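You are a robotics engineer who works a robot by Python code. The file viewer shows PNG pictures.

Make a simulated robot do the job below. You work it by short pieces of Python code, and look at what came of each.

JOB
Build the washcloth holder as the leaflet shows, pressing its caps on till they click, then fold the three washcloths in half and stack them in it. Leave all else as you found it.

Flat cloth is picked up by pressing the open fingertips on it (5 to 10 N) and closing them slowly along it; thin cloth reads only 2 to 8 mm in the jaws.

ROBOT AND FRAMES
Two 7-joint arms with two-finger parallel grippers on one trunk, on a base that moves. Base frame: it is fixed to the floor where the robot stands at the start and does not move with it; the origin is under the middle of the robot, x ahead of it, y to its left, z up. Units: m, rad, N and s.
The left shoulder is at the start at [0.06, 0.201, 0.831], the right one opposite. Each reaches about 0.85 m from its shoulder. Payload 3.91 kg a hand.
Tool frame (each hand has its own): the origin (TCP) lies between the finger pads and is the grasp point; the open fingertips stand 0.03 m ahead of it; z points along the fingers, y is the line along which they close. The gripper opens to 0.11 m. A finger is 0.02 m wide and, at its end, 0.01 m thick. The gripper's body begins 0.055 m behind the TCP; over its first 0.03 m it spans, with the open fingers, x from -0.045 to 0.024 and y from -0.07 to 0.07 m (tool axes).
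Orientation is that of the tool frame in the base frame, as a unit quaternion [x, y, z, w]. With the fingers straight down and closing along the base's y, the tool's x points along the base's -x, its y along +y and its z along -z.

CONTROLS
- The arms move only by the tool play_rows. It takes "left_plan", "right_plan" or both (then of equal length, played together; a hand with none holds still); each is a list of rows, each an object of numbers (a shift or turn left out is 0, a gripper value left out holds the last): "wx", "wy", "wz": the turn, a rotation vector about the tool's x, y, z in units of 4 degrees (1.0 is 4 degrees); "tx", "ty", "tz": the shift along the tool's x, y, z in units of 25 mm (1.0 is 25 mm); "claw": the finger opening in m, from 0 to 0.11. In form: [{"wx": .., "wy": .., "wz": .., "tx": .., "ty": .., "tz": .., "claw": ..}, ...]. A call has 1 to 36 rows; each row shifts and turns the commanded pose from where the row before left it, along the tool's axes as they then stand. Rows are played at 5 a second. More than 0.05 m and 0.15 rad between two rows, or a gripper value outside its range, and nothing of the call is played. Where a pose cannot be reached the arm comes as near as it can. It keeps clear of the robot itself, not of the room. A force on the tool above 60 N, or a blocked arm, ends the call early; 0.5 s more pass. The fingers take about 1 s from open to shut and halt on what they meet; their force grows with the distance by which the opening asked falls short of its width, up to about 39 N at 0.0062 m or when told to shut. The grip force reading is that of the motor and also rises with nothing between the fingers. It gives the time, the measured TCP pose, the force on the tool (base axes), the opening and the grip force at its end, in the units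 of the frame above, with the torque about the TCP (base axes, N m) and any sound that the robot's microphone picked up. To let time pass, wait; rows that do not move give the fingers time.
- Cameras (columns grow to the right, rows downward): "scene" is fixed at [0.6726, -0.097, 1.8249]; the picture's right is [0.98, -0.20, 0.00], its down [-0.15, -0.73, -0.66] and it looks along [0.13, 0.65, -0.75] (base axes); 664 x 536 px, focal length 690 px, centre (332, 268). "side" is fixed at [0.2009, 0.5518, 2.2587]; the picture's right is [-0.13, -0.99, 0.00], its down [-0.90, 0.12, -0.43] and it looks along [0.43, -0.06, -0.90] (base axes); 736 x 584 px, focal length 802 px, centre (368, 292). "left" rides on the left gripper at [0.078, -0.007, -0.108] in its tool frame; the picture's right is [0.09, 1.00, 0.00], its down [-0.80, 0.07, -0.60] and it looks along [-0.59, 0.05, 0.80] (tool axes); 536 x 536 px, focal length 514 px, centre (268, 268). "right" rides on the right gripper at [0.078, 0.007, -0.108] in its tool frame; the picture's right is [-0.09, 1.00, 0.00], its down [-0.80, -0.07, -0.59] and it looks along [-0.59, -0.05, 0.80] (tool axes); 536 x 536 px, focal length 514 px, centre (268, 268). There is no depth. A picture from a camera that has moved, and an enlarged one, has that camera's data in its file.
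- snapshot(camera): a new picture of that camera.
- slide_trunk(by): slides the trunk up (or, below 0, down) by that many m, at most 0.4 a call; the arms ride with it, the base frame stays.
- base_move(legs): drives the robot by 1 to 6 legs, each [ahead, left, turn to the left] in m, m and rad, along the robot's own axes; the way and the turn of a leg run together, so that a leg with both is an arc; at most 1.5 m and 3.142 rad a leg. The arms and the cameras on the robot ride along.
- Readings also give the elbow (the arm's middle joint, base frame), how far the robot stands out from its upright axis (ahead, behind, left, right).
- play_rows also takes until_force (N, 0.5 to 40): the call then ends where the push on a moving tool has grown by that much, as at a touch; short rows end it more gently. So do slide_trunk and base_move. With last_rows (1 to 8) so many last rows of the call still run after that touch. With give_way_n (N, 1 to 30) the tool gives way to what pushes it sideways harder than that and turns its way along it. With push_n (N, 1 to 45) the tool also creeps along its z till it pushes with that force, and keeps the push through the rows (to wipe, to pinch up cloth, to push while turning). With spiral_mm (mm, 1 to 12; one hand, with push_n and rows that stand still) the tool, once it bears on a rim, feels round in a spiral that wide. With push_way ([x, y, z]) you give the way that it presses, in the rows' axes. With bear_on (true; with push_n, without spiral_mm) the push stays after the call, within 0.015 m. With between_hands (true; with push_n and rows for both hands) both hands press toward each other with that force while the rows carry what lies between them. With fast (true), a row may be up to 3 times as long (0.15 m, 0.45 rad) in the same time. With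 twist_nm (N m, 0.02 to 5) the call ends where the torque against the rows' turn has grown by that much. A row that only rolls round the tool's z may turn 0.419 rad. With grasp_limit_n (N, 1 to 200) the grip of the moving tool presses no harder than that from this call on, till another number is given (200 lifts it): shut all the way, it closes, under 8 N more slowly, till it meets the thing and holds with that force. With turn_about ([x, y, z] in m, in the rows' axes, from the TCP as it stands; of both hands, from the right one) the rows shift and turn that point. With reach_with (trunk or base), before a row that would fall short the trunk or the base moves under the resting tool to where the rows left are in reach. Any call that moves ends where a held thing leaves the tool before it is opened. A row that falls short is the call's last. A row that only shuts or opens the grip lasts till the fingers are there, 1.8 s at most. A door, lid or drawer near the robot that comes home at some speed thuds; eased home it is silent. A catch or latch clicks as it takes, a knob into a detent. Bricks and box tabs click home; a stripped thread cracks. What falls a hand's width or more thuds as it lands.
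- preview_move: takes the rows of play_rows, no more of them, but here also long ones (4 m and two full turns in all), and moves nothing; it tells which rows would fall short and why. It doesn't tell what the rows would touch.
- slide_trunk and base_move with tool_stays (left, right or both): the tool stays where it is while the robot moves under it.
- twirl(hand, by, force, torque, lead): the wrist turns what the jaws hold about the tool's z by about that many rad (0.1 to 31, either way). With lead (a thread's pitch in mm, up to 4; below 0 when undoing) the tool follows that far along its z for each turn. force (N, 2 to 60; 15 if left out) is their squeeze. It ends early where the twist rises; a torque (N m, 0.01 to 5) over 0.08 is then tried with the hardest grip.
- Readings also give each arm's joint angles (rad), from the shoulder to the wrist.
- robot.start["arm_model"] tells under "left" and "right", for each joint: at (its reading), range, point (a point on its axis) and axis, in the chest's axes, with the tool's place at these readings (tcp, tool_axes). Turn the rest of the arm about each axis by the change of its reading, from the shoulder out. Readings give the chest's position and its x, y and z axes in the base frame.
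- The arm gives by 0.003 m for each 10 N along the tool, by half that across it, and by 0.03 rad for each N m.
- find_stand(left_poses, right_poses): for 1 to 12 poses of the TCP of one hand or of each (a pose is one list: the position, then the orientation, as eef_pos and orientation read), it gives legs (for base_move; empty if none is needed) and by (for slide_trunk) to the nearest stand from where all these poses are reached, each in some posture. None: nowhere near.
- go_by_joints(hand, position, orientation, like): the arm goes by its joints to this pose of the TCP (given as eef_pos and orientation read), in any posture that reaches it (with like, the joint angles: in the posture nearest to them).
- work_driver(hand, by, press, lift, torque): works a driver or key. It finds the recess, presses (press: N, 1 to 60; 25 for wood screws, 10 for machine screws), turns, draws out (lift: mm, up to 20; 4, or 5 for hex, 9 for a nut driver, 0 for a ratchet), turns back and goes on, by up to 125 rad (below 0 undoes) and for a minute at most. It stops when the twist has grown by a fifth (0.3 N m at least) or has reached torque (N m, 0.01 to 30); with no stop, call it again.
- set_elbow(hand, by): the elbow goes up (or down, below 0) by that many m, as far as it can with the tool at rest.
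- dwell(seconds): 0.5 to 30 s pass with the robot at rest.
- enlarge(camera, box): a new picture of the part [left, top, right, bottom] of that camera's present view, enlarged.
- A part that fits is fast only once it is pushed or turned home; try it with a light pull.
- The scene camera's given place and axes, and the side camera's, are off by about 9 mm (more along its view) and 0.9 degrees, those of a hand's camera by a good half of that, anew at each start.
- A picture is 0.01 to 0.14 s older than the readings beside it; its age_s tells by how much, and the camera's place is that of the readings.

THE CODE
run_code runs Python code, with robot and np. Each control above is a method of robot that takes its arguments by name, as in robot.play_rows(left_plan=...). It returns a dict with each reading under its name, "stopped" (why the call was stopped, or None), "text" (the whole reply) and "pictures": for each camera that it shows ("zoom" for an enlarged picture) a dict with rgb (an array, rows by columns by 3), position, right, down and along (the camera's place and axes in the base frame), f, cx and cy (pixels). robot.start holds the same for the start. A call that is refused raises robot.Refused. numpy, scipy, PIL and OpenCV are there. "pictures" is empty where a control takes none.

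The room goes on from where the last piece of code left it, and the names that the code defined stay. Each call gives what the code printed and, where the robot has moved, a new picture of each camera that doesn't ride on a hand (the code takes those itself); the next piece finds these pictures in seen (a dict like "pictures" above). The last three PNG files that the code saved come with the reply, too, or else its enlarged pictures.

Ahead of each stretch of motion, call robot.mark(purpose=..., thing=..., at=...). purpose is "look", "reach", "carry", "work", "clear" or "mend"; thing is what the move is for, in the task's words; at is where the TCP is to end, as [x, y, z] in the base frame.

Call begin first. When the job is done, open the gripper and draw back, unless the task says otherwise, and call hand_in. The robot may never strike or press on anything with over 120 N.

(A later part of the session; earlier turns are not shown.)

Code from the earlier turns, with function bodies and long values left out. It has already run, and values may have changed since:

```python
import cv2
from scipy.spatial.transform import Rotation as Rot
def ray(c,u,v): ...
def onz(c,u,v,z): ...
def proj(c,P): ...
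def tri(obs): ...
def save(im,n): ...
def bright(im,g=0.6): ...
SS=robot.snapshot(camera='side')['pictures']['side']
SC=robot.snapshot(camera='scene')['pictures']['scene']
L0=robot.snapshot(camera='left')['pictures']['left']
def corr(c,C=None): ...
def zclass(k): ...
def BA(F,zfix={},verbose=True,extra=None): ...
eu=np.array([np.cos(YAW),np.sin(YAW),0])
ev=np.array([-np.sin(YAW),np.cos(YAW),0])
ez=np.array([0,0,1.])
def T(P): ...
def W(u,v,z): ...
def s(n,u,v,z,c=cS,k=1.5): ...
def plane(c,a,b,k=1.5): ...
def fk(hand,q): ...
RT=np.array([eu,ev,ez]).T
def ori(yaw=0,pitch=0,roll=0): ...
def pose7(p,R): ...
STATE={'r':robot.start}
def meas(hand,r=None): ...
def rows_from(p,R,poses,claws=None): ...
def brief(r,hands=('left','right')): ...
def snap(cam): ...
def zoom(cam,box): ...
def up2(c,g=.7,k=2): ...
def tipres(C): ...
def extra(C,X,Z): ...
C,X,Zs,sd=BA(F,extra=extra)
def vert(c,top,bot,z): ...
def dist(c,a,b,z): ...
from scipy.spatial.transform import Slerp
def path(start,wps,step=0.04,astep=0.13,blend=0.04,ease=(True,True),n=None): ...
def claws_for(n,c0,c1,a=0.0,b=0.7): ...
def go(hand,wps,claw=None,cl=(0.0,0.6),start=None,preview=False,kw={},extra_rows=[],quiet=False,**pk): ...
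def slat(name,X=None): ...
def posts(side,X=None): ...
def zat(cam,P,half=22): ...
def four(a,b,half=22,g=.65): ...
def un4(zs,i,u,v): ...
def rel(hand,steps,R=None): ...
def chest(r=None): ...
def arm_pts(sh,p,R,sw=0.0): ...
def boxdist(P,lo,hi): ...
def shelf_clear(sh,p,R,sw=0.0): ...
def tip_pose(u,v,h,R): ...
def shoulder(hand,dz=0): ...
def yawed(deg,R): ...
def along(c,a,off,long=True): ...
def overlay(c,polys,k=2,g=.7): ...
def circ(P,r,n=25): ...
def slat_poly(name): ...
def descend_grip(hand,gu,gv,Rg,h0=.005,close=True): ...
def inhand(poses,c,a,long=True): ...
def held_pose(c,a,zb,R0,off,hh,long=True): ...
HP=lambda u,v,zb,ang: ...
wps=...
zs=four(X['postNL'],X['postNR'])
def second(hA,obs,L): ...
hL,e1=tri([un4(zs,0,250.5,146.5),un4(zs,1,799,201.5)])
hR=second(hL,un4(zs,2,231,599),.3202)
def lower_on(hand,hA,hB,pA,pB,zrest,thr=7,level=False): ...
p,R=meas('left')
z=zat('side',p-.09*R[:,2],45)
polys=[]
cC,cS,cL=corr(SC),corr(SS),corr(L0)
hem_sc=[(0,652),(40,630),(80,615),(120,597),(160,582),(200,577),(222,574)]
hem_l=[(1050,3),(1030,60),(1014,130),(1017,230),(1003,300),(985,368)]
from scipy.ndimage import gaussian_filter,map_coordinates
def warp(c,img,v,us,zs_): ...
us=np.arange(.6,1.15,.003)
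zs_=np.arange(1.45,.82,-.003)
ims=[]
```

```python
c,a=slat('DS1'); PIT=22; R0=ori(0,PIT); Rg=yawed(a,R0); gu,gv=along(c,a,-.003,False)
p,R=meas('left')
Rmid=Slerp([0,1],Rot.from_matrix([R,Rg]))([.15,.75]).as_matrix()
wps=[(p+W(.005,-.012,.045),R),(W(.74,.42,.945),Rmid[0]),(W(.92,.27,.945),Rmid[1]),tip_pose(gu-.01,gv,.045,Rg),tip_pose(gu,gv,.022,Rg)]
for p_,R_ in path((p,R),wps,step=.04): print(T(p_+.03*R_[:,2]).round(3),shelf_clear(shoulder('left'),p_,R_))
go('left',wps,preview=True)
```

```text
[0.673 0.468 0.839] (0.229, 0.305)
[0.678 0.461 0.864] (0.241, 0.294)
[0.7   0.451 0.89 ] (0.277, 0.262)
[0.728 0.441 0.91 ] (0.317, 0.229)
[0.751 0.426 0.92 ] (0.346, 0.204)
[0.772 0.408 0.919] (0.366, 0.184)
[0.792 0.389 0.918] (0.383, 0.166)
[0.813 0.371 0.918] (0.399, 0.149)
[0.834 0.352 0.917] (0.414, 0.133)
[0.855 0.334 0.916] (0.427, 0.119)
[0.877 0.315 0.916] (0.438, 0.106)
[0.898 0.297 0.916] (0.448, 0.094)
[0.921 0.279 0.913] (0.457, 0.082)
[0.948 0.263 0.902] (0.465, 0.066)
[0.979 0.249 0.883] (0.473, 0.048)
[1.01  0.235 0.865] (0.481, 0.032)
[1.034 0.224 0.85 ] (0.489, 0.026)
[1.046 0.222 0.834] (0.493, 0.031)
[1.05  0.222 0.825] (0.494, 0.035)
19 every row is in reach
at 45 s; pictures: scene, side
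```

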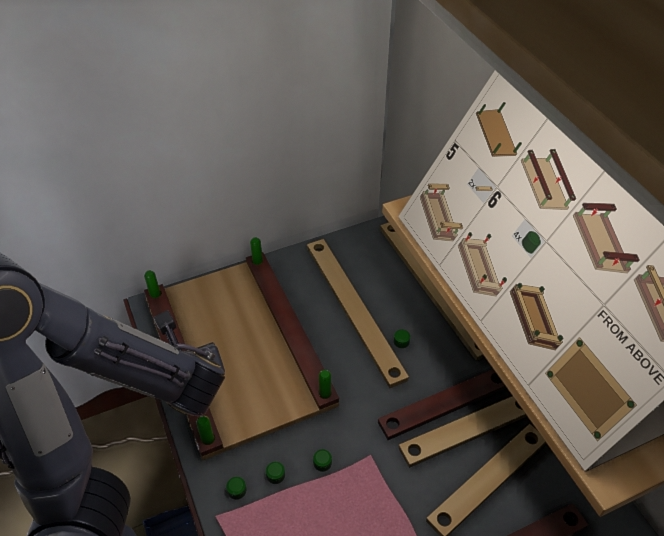

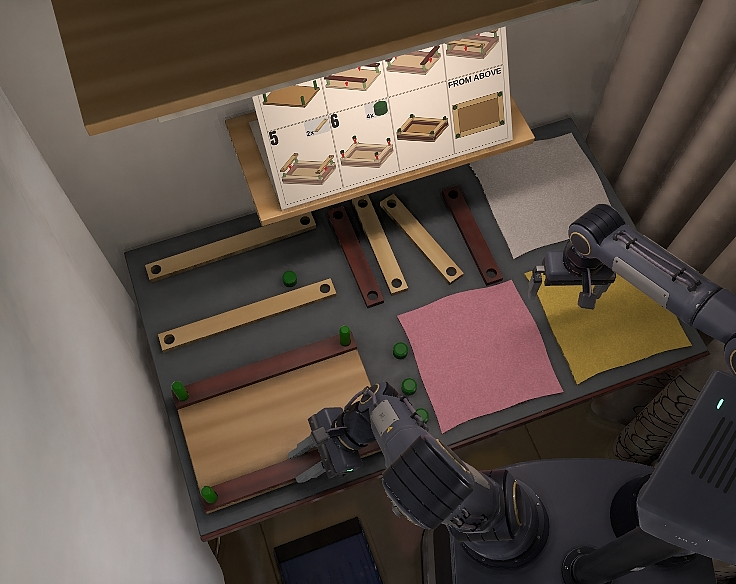

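```python
PIT=25; R0=ori(0,PIT); Rg=yawed(a,R0)
robot.mark(purpose='clear',thing='second dark long slat',at=list(map(float,p+W(.005,-.012,.045))))
r=robot.play_rows(left_plan=[dict(claw=0.048)]); STATE['r']=r
robot.mark(purpose='reach',thing='first dark short slat',at=list(map(float,tip_pose(gu,gv,.001,Rg)[0])))
p,R=meas('left')
Rmid=Slerp([0,1],Rot.from_matrix([R,Rg]))([.15,.8]).as_matrix()
wps=[(p+W(.002,-.01,.045),R),(W(.74,.42,.945),Rmid[0]),(W(.91,.27,.945),Rmid[1]),tip_pose(gu-.01,gv,.04,Rg),tip_pose(gu,gv,.021,Rg)]
r=go('left',wps)
L6=snap('left'); save(overlay(L6,slat_poly('DS1')+slat_poly('LS1')+slat_poly('LL1')+slat_poly('LS2')),'a.png')
```

```text
t 50.5 stopped None
left uvz [1.0377 0.2234 0.8476] zaxis [ 0.414  0.008 -0.91 ] xaxis [-0.91  -0.018 -0.414] F [ 0.5 -0.7 -0.1] M [ 0.   -0.03 -0.02] open 0.0478 gf 0.1 elbow [0.684 0.23  1.197] q [-0.037, 0.578, -0.459, 1.471, -0.14, 0.595, 0.084]
["left joints allow a turn about the tool's z of: [3.665, -3.665]", 'stops so far: 1']
at 50 s; pictures: scene, side, a.png
```

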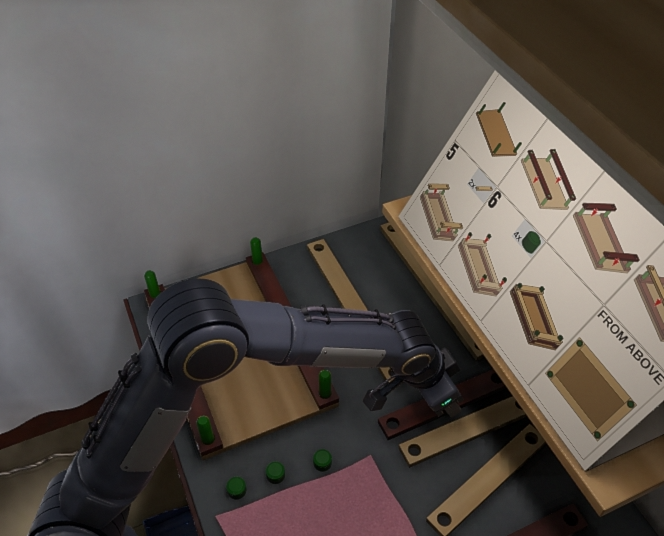

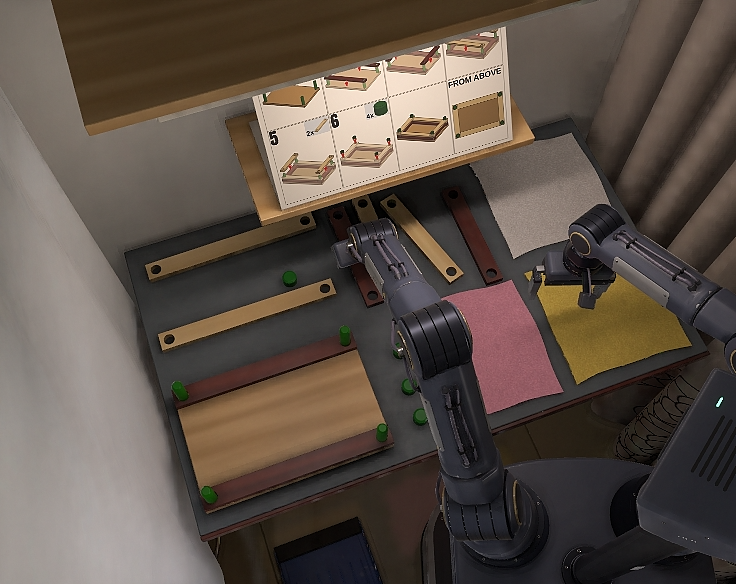

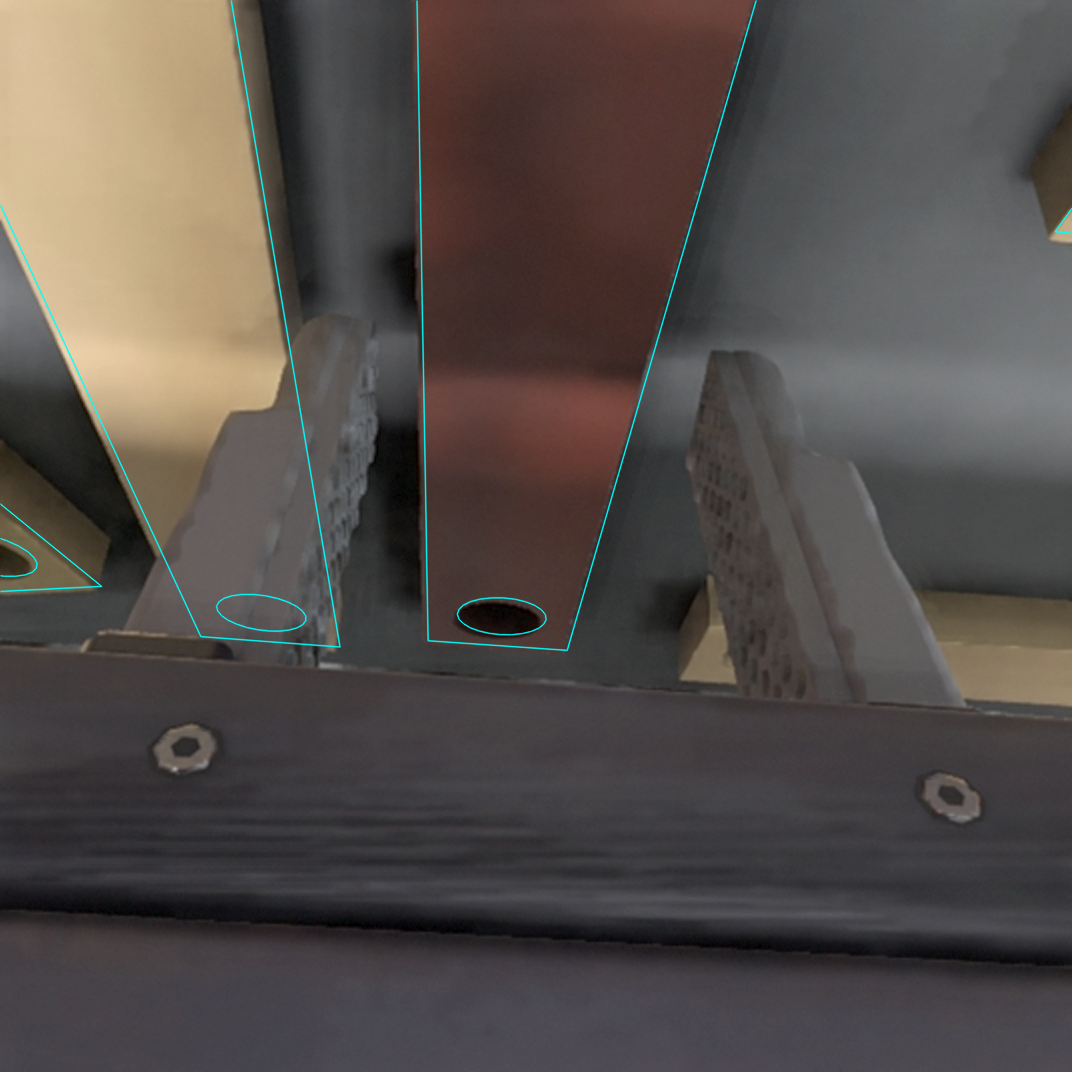

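```python
r=go('left',[tip_pose(gu,gv,.003,Rg)],step=0.015,extra_rows=[dict(claw=0.0)])
off,hh=inhand([meas('left')],c,a,False); print(off,hh)
pc,pa=posts('L'); print(pc,pa)
HP=lambda u,v,zb,ang: held_pose((u,v),ang,zb,R0,off,hh,False)
robot.mark(purpose='carry',thing='first dark short slat',at=list(map(float,HP(pc[0],pc[1],.8265,pa)[0])))
assert r['left_opening']>.03
wps=[HP(c[0]-.008,c[1],.825,a),HP(.97,c[1]+.01,.912,a),HP(.80,.50,.912,pa),HP(pc[0],pc[1]-.018,.903,pa)]
print(min(shelf_clear(shoulder('left'),p_,R_)[1] for p_,R_ in path(meas('left'),wps,step=.04,blend=.03)))
r=go('left',wps,step=.04,blend=.03)
r=go('left',[HP(pc[0],pc[1]-.004,.898,pa),HP(pc[0],pc[1],.893,pa)],step=.005,blend=.004,ease=(False,False),kw=dict(until_force=5))
zs=four(X['postFL'],X['postNL'])
L7=snap('left'); save(up2(L7),'a.png')
```

```text
t 52.4 stopped None
left uvz [1.0368 0.2209 0.834 ] zaxis [ 0.428  0.008 -0.904] xaxis [-0.903 -0.018 -0.428] F [0.9 1.  0.7] M [ 0.03 -0.08  0.03] open 0.0352 gf 39.1 elbow [0.688 0.227 1.196] q [-0.033, 0.592, -0.461, 1.504, -0.141, 0.532, 0.091]
["left joints allow a turn about the tool's z of: [3.665, -3.665]", 'stops so far: 1']
-0.0029182245837756026 0.007690216736273681
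[0.77006656 0.62675597 0.8864426 ] 0.06926440544470172
0.046
t 56.2 stopped None
left uvz [0.7551 0.6095 0.9378] zaxis [ 0.422 -0.001 -0.907] xaxis [-0.907  0.001 -0.422] F [ 0.4  0.1 -1. ] M [ 0.01 -0.    0.03] open 0.0352 gf 38.8 elbow [0.457 0.394 1.208] q [-0.658, -0.33, -1.765, 1.454, -0.113, 1.016, -0.934]
["left joints allow a turn about the tool's z of: [2.618, -4.189]", 'stops so far: 1']
t 57.7 stopped None
left uvz [0.7548 0.6261 0.9292] zaxis [ 0.423  0.004 -0.906] xaxis [-0.906  0.002 -0.423] F [ 0.5  0.9 -0.1] M [-0.   -0.02 -0.02] open 0.0352 gf 38.6 elbow [0.452 0.412 1.195] q [-0.733, -0.384, -1.82, 1.408, -0.171, 1.018, -0.927]
["left joints allow a turn about the tool's z of: [2.618, -4.189]", 'stops so far: 1']
at 58 s; pictures: scene, side, b.png, a.png
```

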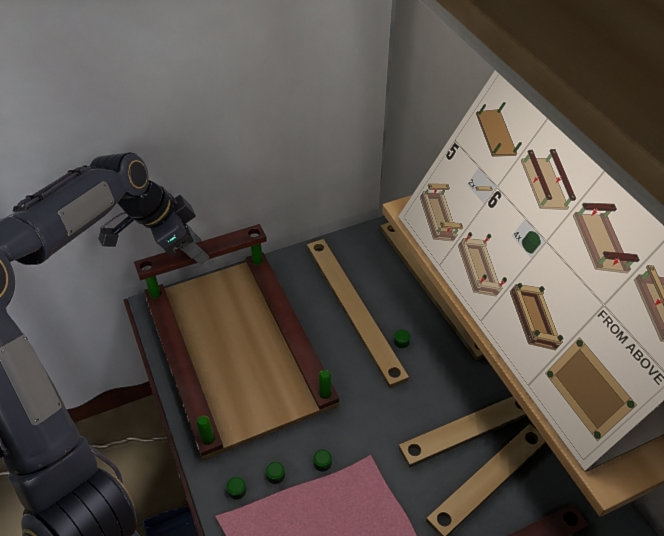

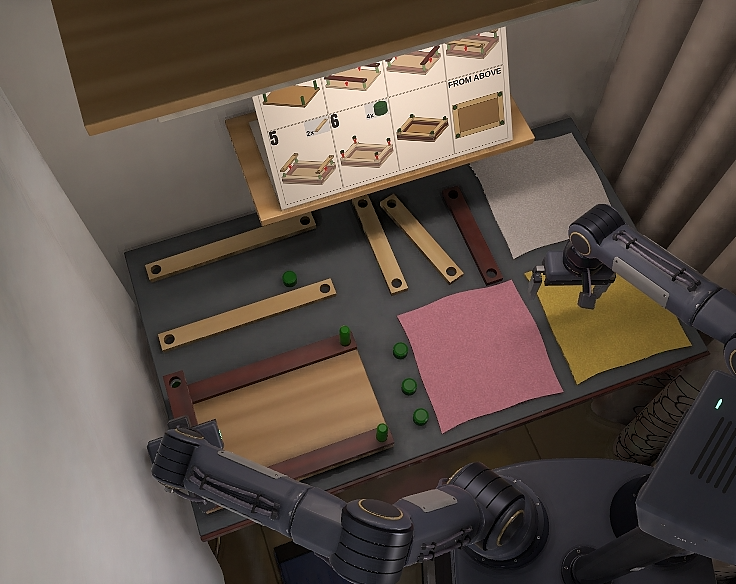

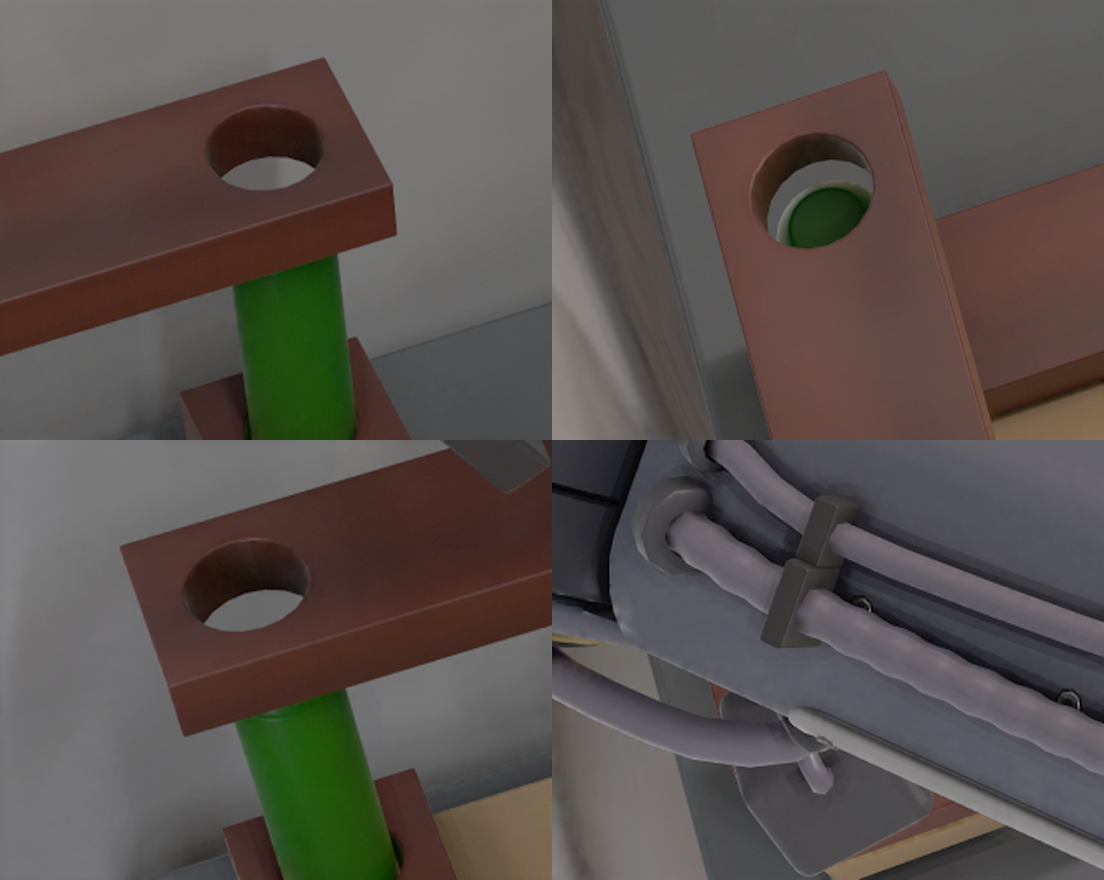

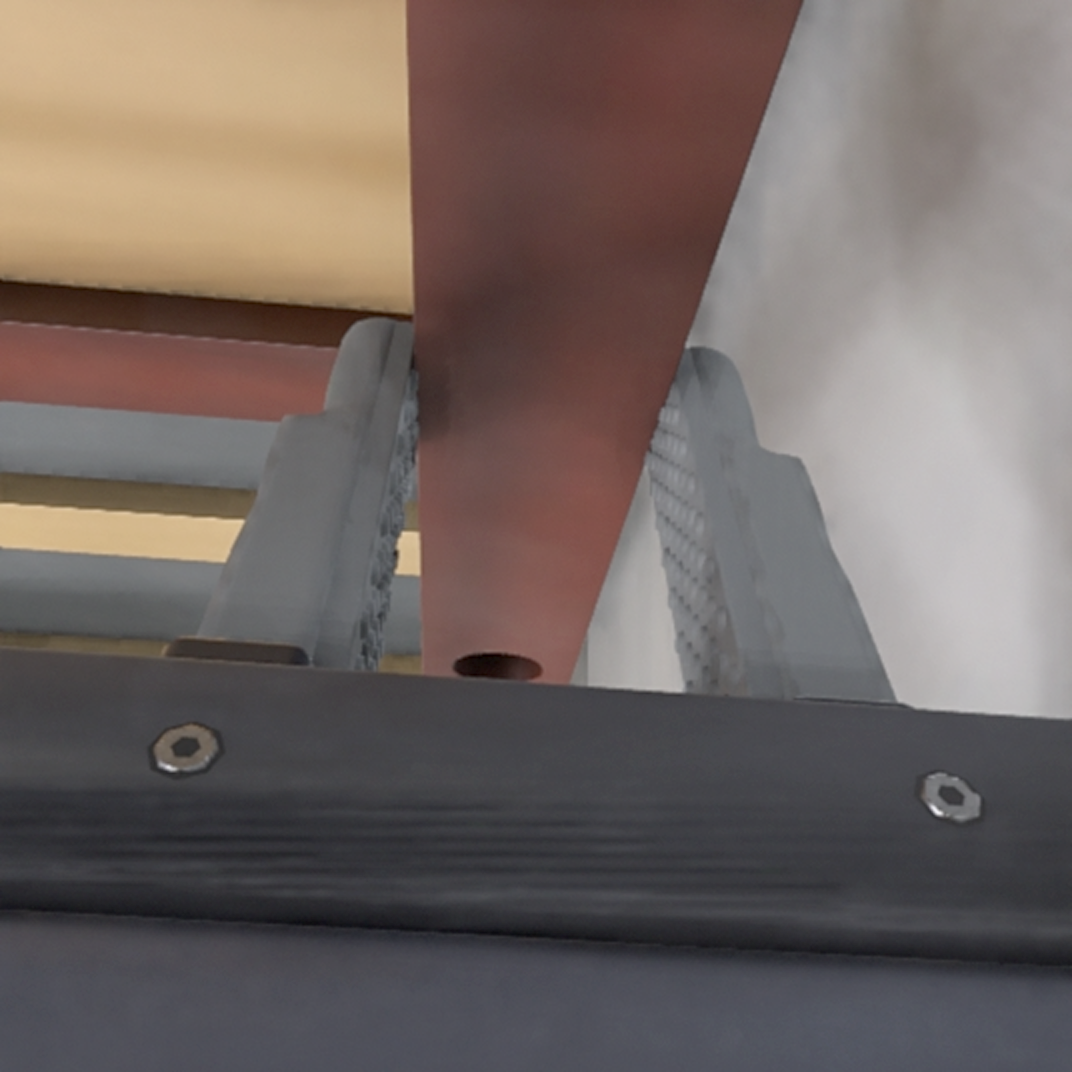

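```python
hF,e1=tri([un4(zs,0,265,147),un4(zs,1,813,190.5)]); hN=second(hF,un4(zs,2,246,585),.2002)
print(T(hF).round(4),e1,T(X['postFL']).round(4)); print(T(hN).round(4),T(X['postNL']).round(4))
print(T(onz(*un4(zs,2,246,585),hF[2])).round(4))
```

```text
code35:3: RuntimeWarning: invalid value encountered in sqrt
  ts=[-b-np.sqrt(disc),-b+np.sqrt(disc)]; Ps=[o+t*d for t in ts]
[0.869  0.6263 0.9056] [3.703650849388062e-05, 3.703650849372998e-05] [0.8701 0.6269 0.8864]
[nan nan nan] [0.67   0.6266 0.8864]
[0.6685 0.6277 0.9056]
at 58 s; pictures: none, as the robot has not moved
```

```python
hN=onz(*un4(zs,2,246,585),hF[2])
r=lower_on('left',hF,hN,X['postFL'],X['postNL'],.8265)
```

```text
shift [ 0.0013 -0.0004  0.    ] yaw 0.46 drop 0.0671
t 61.5 stopped stopped in row 17 (left hand): the force on the tool changed by as much as was asked; the commanded pose now lies on the row's line, as far along as the tool got
left uvz [0.7559 0.6277 0.8651] zaxis [ 0.43   0.003 -0.903] xaxis [-0.903 -0.003 -0.43 ] F [ 0.  -0.7  2.2] M [-0.05  0.26 -0.01] open 0.0352 gf 39.3 elbow [0.448 0.436 1.174] q [-0.827, -0.476, -1.92, 1.501, -0.243, 0.857, -0.916]
["left joints allow a turn about the tool's z of: [2.618, -4.189]", 'stops so far: 1', "stopped in row 17 (left hand): the force on the tool changed by as much as was asked; the commanded pose now lies on the row's line, as far along as the tool got"]
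went 0.0641 of 0.0671
at 62 s; pictures: scene, side
```

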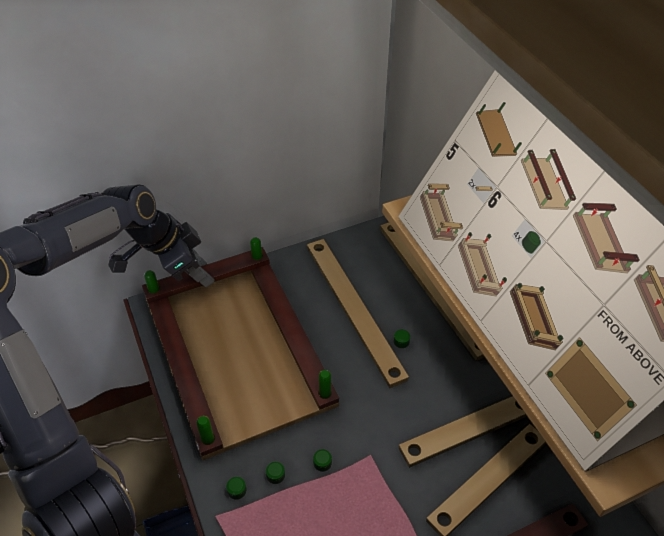

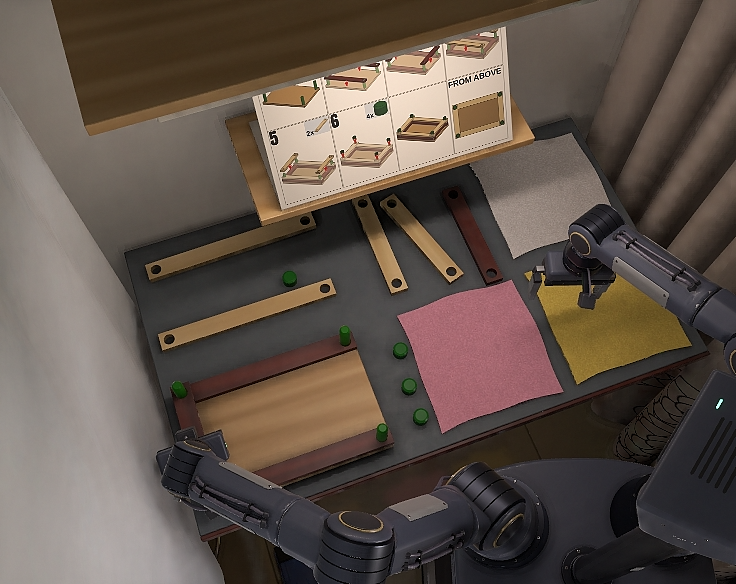

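```python
def go2(wl,wr,cl=None,cr=None,kl={},kr={},preview=False,kw={},n=None,quiet=False,cli=0,cri=0):
    sl,sr=meas('left'),meas('right')
    n=n or max(len(path(sl,wl,**kl)),len(path(sr,wr,**kr)))
    pl,pr=path(sl,wl,n=n,**kl),path(sr,wr,n=n,**kr)
    a=[None]*n;b=[None]*n;a[cli]=cl;b[cri]=cr
    L,Rr=rows_from(*sl,pl,a),rows_from(*sr,pr,b)
    if preview:
        r=robot.preview_move(left_plan=L,right_plan=Rr); print(n,r['text']); return r
    r=robot.play_rows(left_plan=L,right_plan=Rr,**kw); STATE['r']=r
    if not quiet: brief(r)
    return r
p,R=meas('left')
robot.mark(purpose='clear',thing='first dark short slat',at=list(map(float,W(.79,.57,.95))))
r=robot.play_rows(left_plan=[dict(claw=0.048)]); STATE['r']=r
c,a=slat('DS2'); R0=ori(0,PIT); Rg=yawed(a,R0); gu,gv=along(c,a,-.003,False)
robot.mark(purpose='reach',thing='second dark short slat',at=list(map(float,tip_pose(gu,gv,.003,Rg)[0])))
wl=[(p+W(-.005,0,.04),R),(W(.79,.57,.95),ori(-20,15))]
wr=[tip_pose(gu-.03,gv,.06,Rg),tip_pose(gu,gv,.021,Rg)]
print(min(shelf_clear(shoulder('right'),p_,R_)[1] for p_,R_ in path(meas('right'),wr)))
go2(wl,wr,cr=0.054,preview=True)
r=go2(wl,wr,cr=0.054)
R2=snap('right'); save(overlay(R2,slat_poly('DS2')+slat_poly('LS1')+slat_poly('LS2')),'a.png')
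zs=four(X['postFL']-[0,0,.04],X['postNL']-[0,0,.04],half=30)
```

```text
0.072
9 every row is in reach
t 65.2 stopped None
left uvz [0.7881 0.5681 0.9494] zaxis [ 0.266 -0.001 -0.964] xaxis [-0.907  0.339 -0.25 ] F [0.3 0.  0.9] M [0.   0.02 0.01] open 0.0481 gf 0.1 elbow [0.484 0.394 1.212] q [-0.878, -0.283, -1.792, 1.419, -0.316, 1.154, -1.004]
right uvz [ 1.0013 -0.0255  0.855 ] zaxis [ 0.426 -0.004 -0.905] xaxis [-0.905  0.002 -0.426] F [-0.5 -0.4 -0.5] M [ 0.03 -0.04  0.  ] open 0.0536 gf 0.0 elbow [ 0.626 -0.122  1.12 ] q [-0.677, 1.182, -0.154, 0.85, -0.328, 0.908, 0.41]
["left joints allow a turn about the tool's z of: [2.443, -4.189]", "right joints allow a turn about the tool's z of: [2.967, -3.665]", 'stops so far: 1']
at 65 s; pictures: scene, side, a.png, b.png
```

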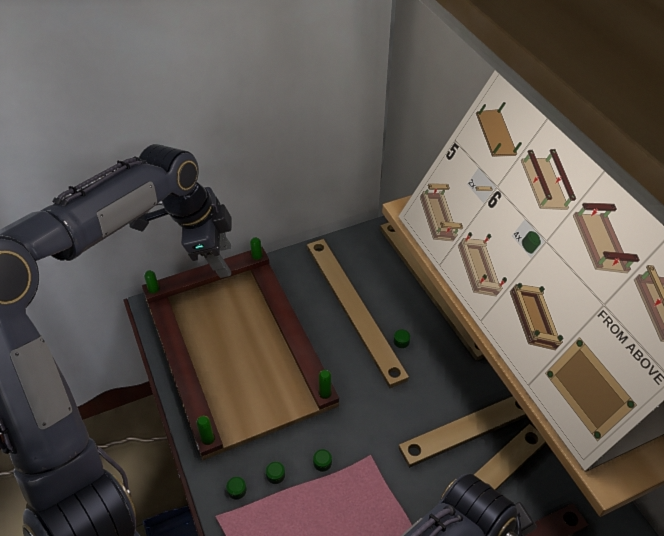

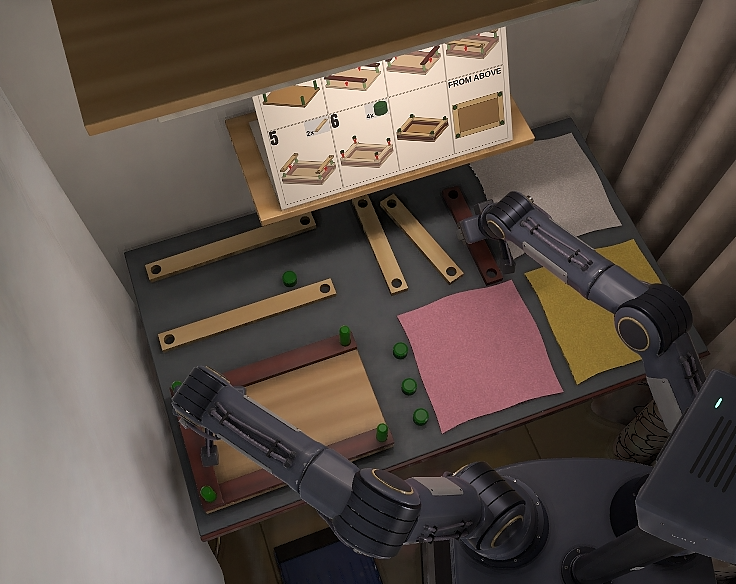

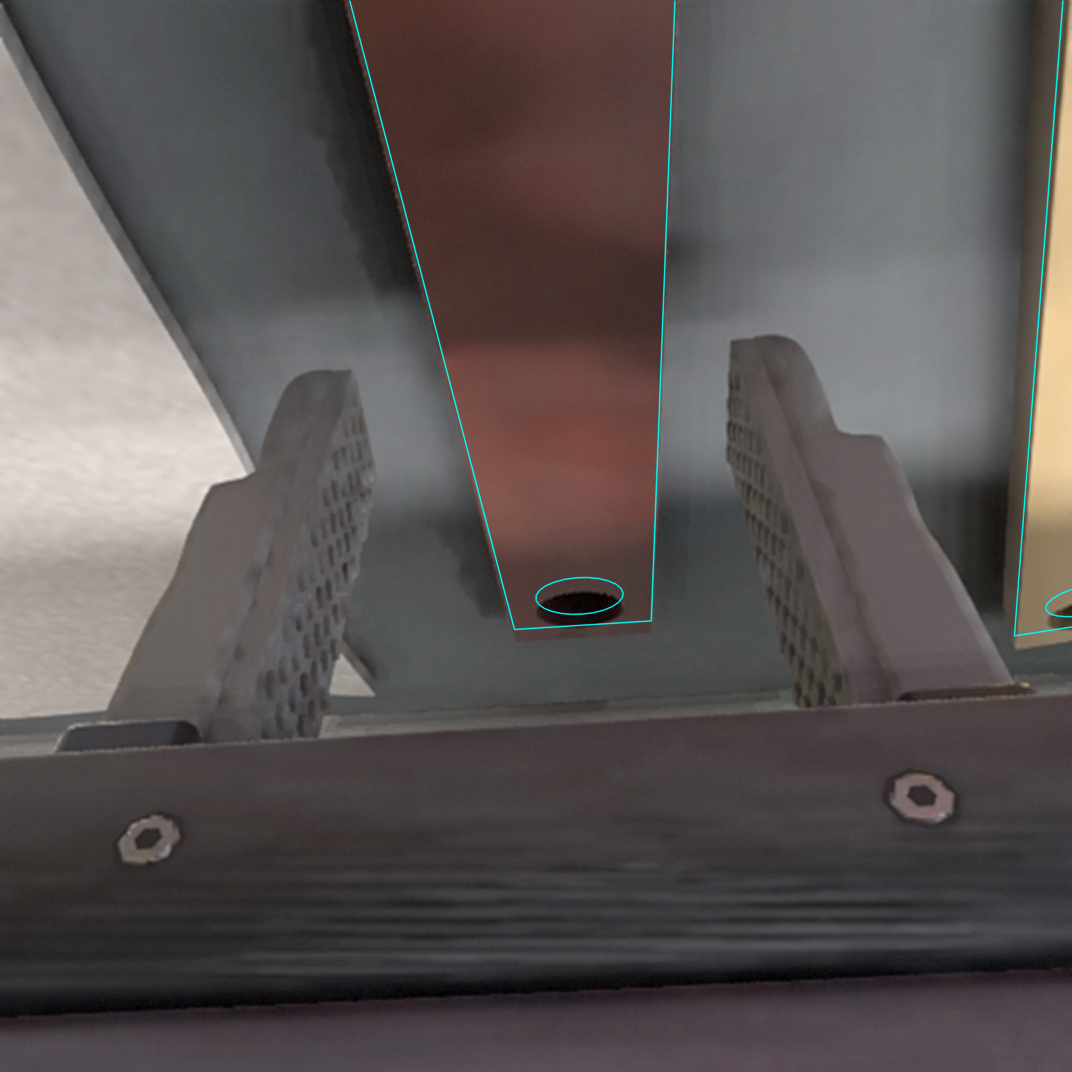

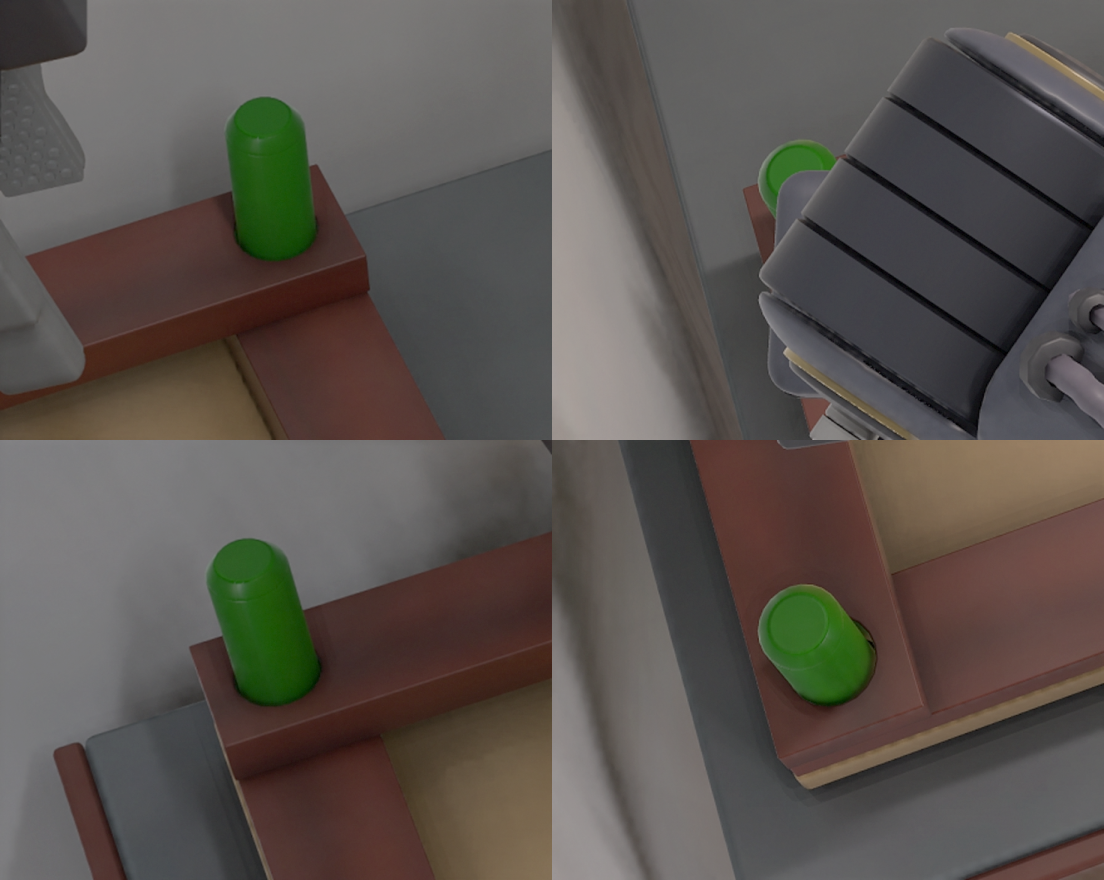

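```python
print('NL',T(tri([un4(zs,2,243,561),un4(zs,3,799,620)])[0]).round(4),T(X['postNL']).round(4),'FL',T(onz(*un4(zs,0,264,118),.8864)).round(4),T(X['postFL']).round(4))
r=descend_grip('right',gu,gv,Rg)
pre=meas('right')
r=robot.play_rows(right_plan=[dict(claw=0.0)]); brief(r,('right',))
off,hh=inhand([pre,meas('right')],c,a,False); print(off,hh)
pc,pa=posts('R'); print(pc,pa)
HP=lambda u,v,zb,ang: held_pose((u,v),ang,zb,R0,off,hh,False)
wps=[HP(c[0]-.008,c[1],.83,a),HP(.93,.08,.905,a),HP(pc[0]+.005,pc[1]-.02,.908,pa),HP(pc[0],pc[1],.893,pa)]
print([shelf_clear(shoulder('right'),p_,R_) for p_,R_ in path(meas('right'),wps,step=.04,blend=.03)])
go('right',wps,step=.04,blend=.03,preview=True)
zs=four(X['postFR'],X['postNR'])
```

```text
NL [0.67   0.6266 0.8854] [0.67   0.6266 0.8864] FL [0.87   0.6255 0.8864] [0.8701 0.6269 0.8864]
pre [ 1.0023 -0.0252  0.8335] aim [ 1.0022 -0.0259  0.8354]
t 68.1 stopped None
right uvz [ 1.0017 -0.026   0.8323] zaxis [ 0.425  0.006 -0.905] xaxis [-0.905 -0.006 -0.425] F [ 0.6  0.1 -0.2] M [-0.   -0.02 -0.02] open 0.0536 gf 0.0 elbow [ 0.628 -0.124  1.113] q [-0.665, 1.203, -0.15, 0.878, -0.328, 0.855, 0.408]
["right joints allow a turn about the tool's z of: [2.967, -3.665]", 'a touch in row 4; it went on from row 7', 'stops so far: 1']
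corner h 0.0019
t 69.1 stopped None
right uvz [ 1.0019 -0.0261  0.8324] zaxis [ 0.423  0.006 -0.906] xaxis [-0.906 -0.004 -0.423] F [ 0.6 -0.1  0.3] M [ 0.01 -0.04 -0.03] open 0.0351 gf 39.0 elbow [ 0.629 -0.125  1.111] q [-0.665, 1.204, -0.15, 0.873, -0.328, 0.86, 0.407]
["right joints allow a turn about the tool's z of: [2.967, -3.665]", 'stops so far: 1']
-0.0033829732187165245 0.005976966307611575
[0.77083843 0.30661221 0.8864426 ] 0.12042188540842119
[(0.59, 0.078), (0.587, 0.074), (0.581, 0.085), (0.576, 0.101), (0.574, 0.12), (0.573, 0.14), (0.571, 0.161), (0.569, 0.183), (0.571, 0.205), (0.574, 0.228), (0.58, 0.25), (0.588, 0.272), (0.596, 0.289), (0.603, 0.295), (0.606, 0.297)]
15 every row is in reach
at 69 s; pictures: scene, side, b.png
```

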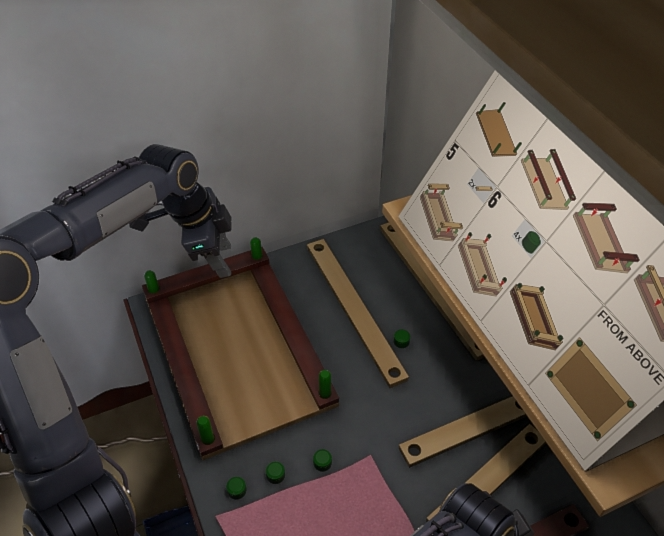

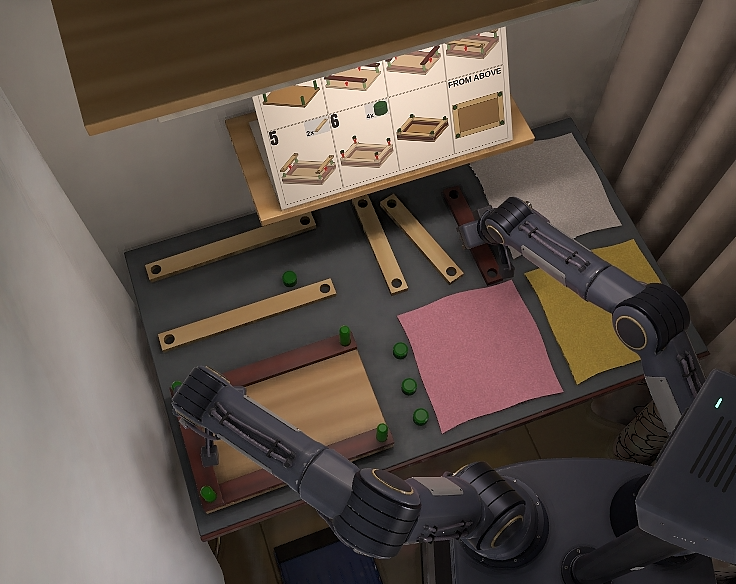

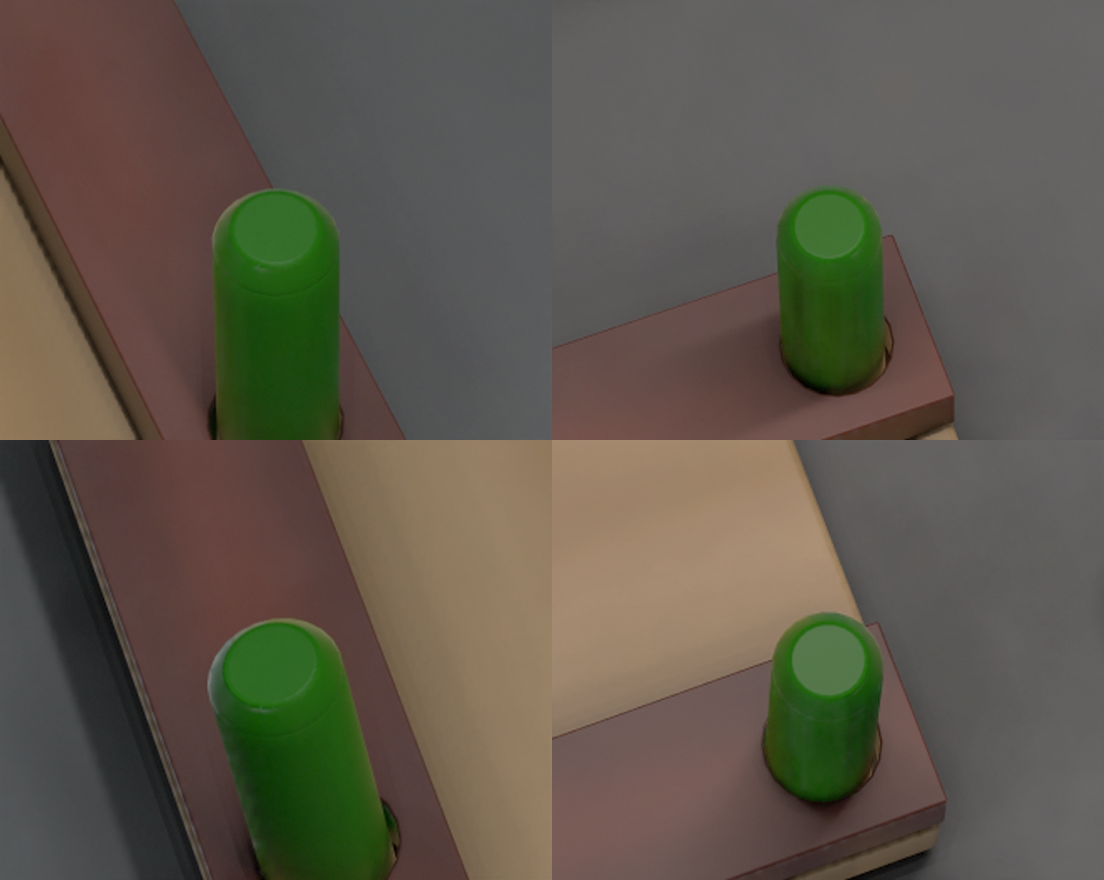

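```python
a1=tri([un4(zs,0,275,227),un4(zs,1,829.5,227)]); a2=tri([un4(zs,2,270,663),un4(zs,3,828,660)])
print(T(a1[0]).round(4),a1[1],T(X['postFR']).round(4),T(a2[0]).round(4),a2[1],T(X['postNR']).round(4))
X['postFR']=a1[0];X['postNR']=a2[0]
pc,pa=posts('R')
robot.mark(purpose='carry',thing='second dark short slat',at=list(map(float,HP(pc[0],pc[1],.8265,pa)[0])))
wps=[HP(c[0]-.008,c[1],.83,a),HP(.93,.08,.905,a),HP(pc[0]+.003,pc[1]-.012,.91,pa),HP(pc[0],pc[1],.893,pa)]
r=go('right',wps,step=.04,blend=.025)
zs=four(X['postFR'],X['postNR'])
```

```text
[0.8709 0.307  0.8854] [0.00016026655159017731, 0.0001602665515900955] [0.871  0.3068 0.8864] [0.6703 0.3068 0.8858] [0.00032772154350650646, 0.00032772154350633965] [0.6706 0.3064 0.8864]
t 72.6 stopped None
right uvz [0.7554 0.3093 0.927 ] zaxis [ 0.42   0.001 -0.907] xaxis [-0.907  0.001 -0.42 ] F [-1.1 -0.1  0.1] M [-0.01  0.   -0.01] open 0.0351 gf 38.9 elbow [0.489 0.051 1.137] q [-1.388, 1.253, -0.162, 0.742, -0.305, 1.251, 1.04]
["right joints allow a turn about the tool's z of: [2.094, -4.189]", 'stops so far: 1']
at 73 s; pictures: scene, side, b.png
```

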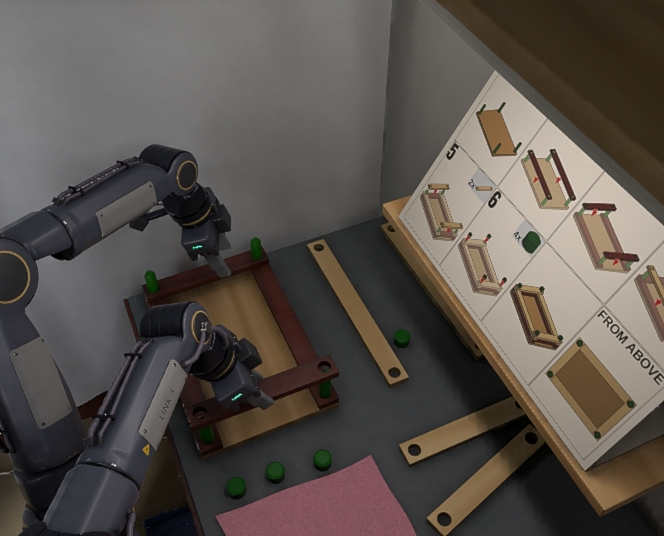

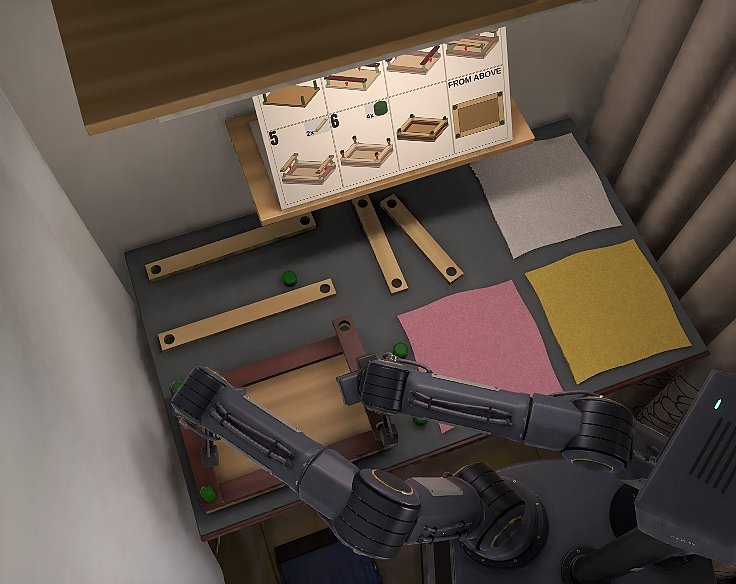

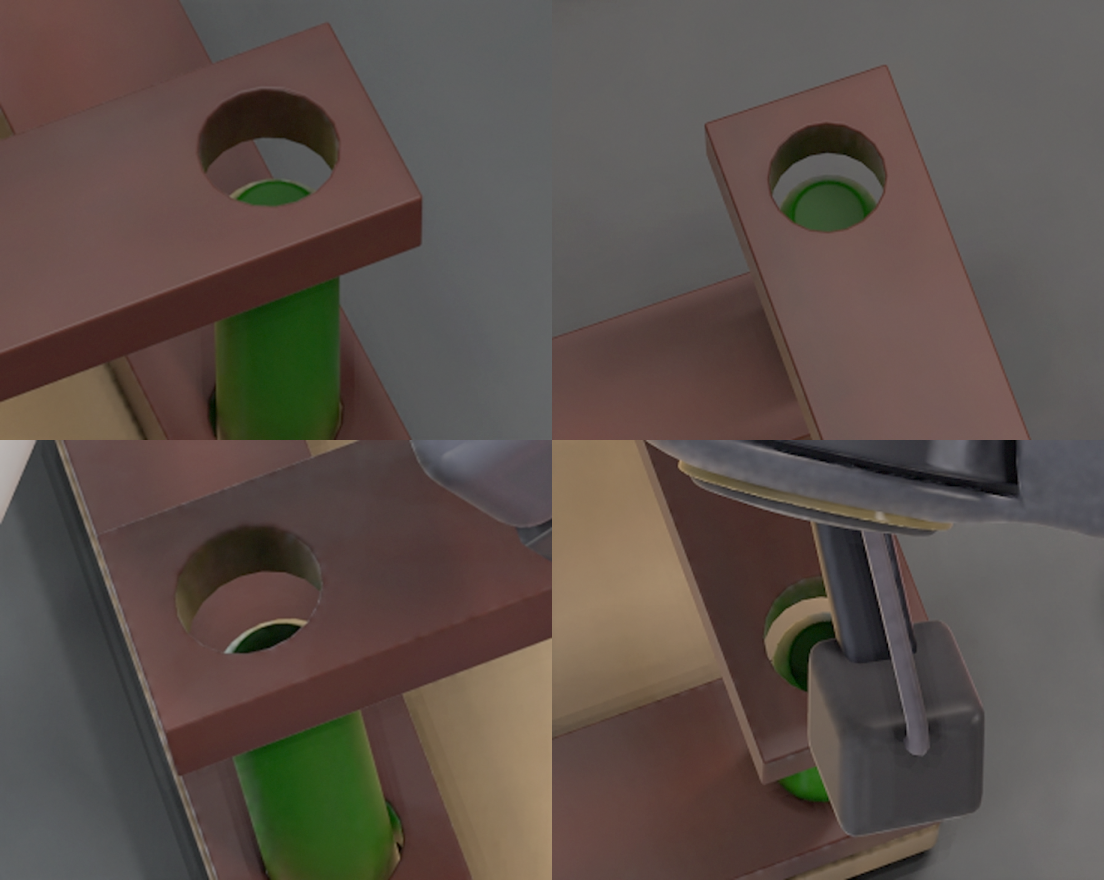

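```python
hF,e1=tri([un4(zs,0,269,147),un4(zs,1,828,178)]); hN,e2=tri([un4(zs,2,249,590),un4(zs,3,829,635)])
print(T(hF).round(4),e1,T(X['postFR']).round(4)); print(T(hN).round(4),e2,T(X['postNR']).round(4))
assert np.linalg.norm((hF-X['postFR'])[:2])<.005 and np.linalg.norm((hN-X['postNR'])[:2])<.005
r=lower_on('right',hF,hN,X['postFR'],X['postNR'],.8265)
```

```text
[0.8702 0.3073 0.9055] [0.00014607253345148518, 0.0001460725334515355] [0.8709 0.307  0.8854]
[0.6694 0.3079 0.9063] [1.6833698132355033e-05, 1.6833698132258908e-05] [0.6703 0.3068 0.8858]
shift [ 0.0008 -0.0008  0.    ] yaw 0.21 drop 0.0674
t 76.4 stopped stopped in row 17 (right hand): the force on the tool changed by as much as was asked; the commanded pose now lies on the row's line, as far along as the tool got
right uvz [0.7557 0.3074 0.8637] zaxis [ 0.421  0.004 -0.907] xaxis [-0.907 -0.006 -0.421] F [ 0.   0.2 -0.8] M [ 0.02 -0.11  0.01] open 0.0351 gf 38.6 elbow [0.494 0.056 1.129] q [-1.391, 1.292, -0.173, 0.874, -0.316, 1.086, 1.089]
["right joints allow a turn about the tool's z of: [2.094, -4.363]", 'stops so far: 1', "stopped in row 17 (right hand): the force on the tool changed by as much as was asked; the commanded pose now lies on the row's line, as far along as the tool got"]
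went 0.0633 of 0.0674
at 76 s; pictures: scene, side
```

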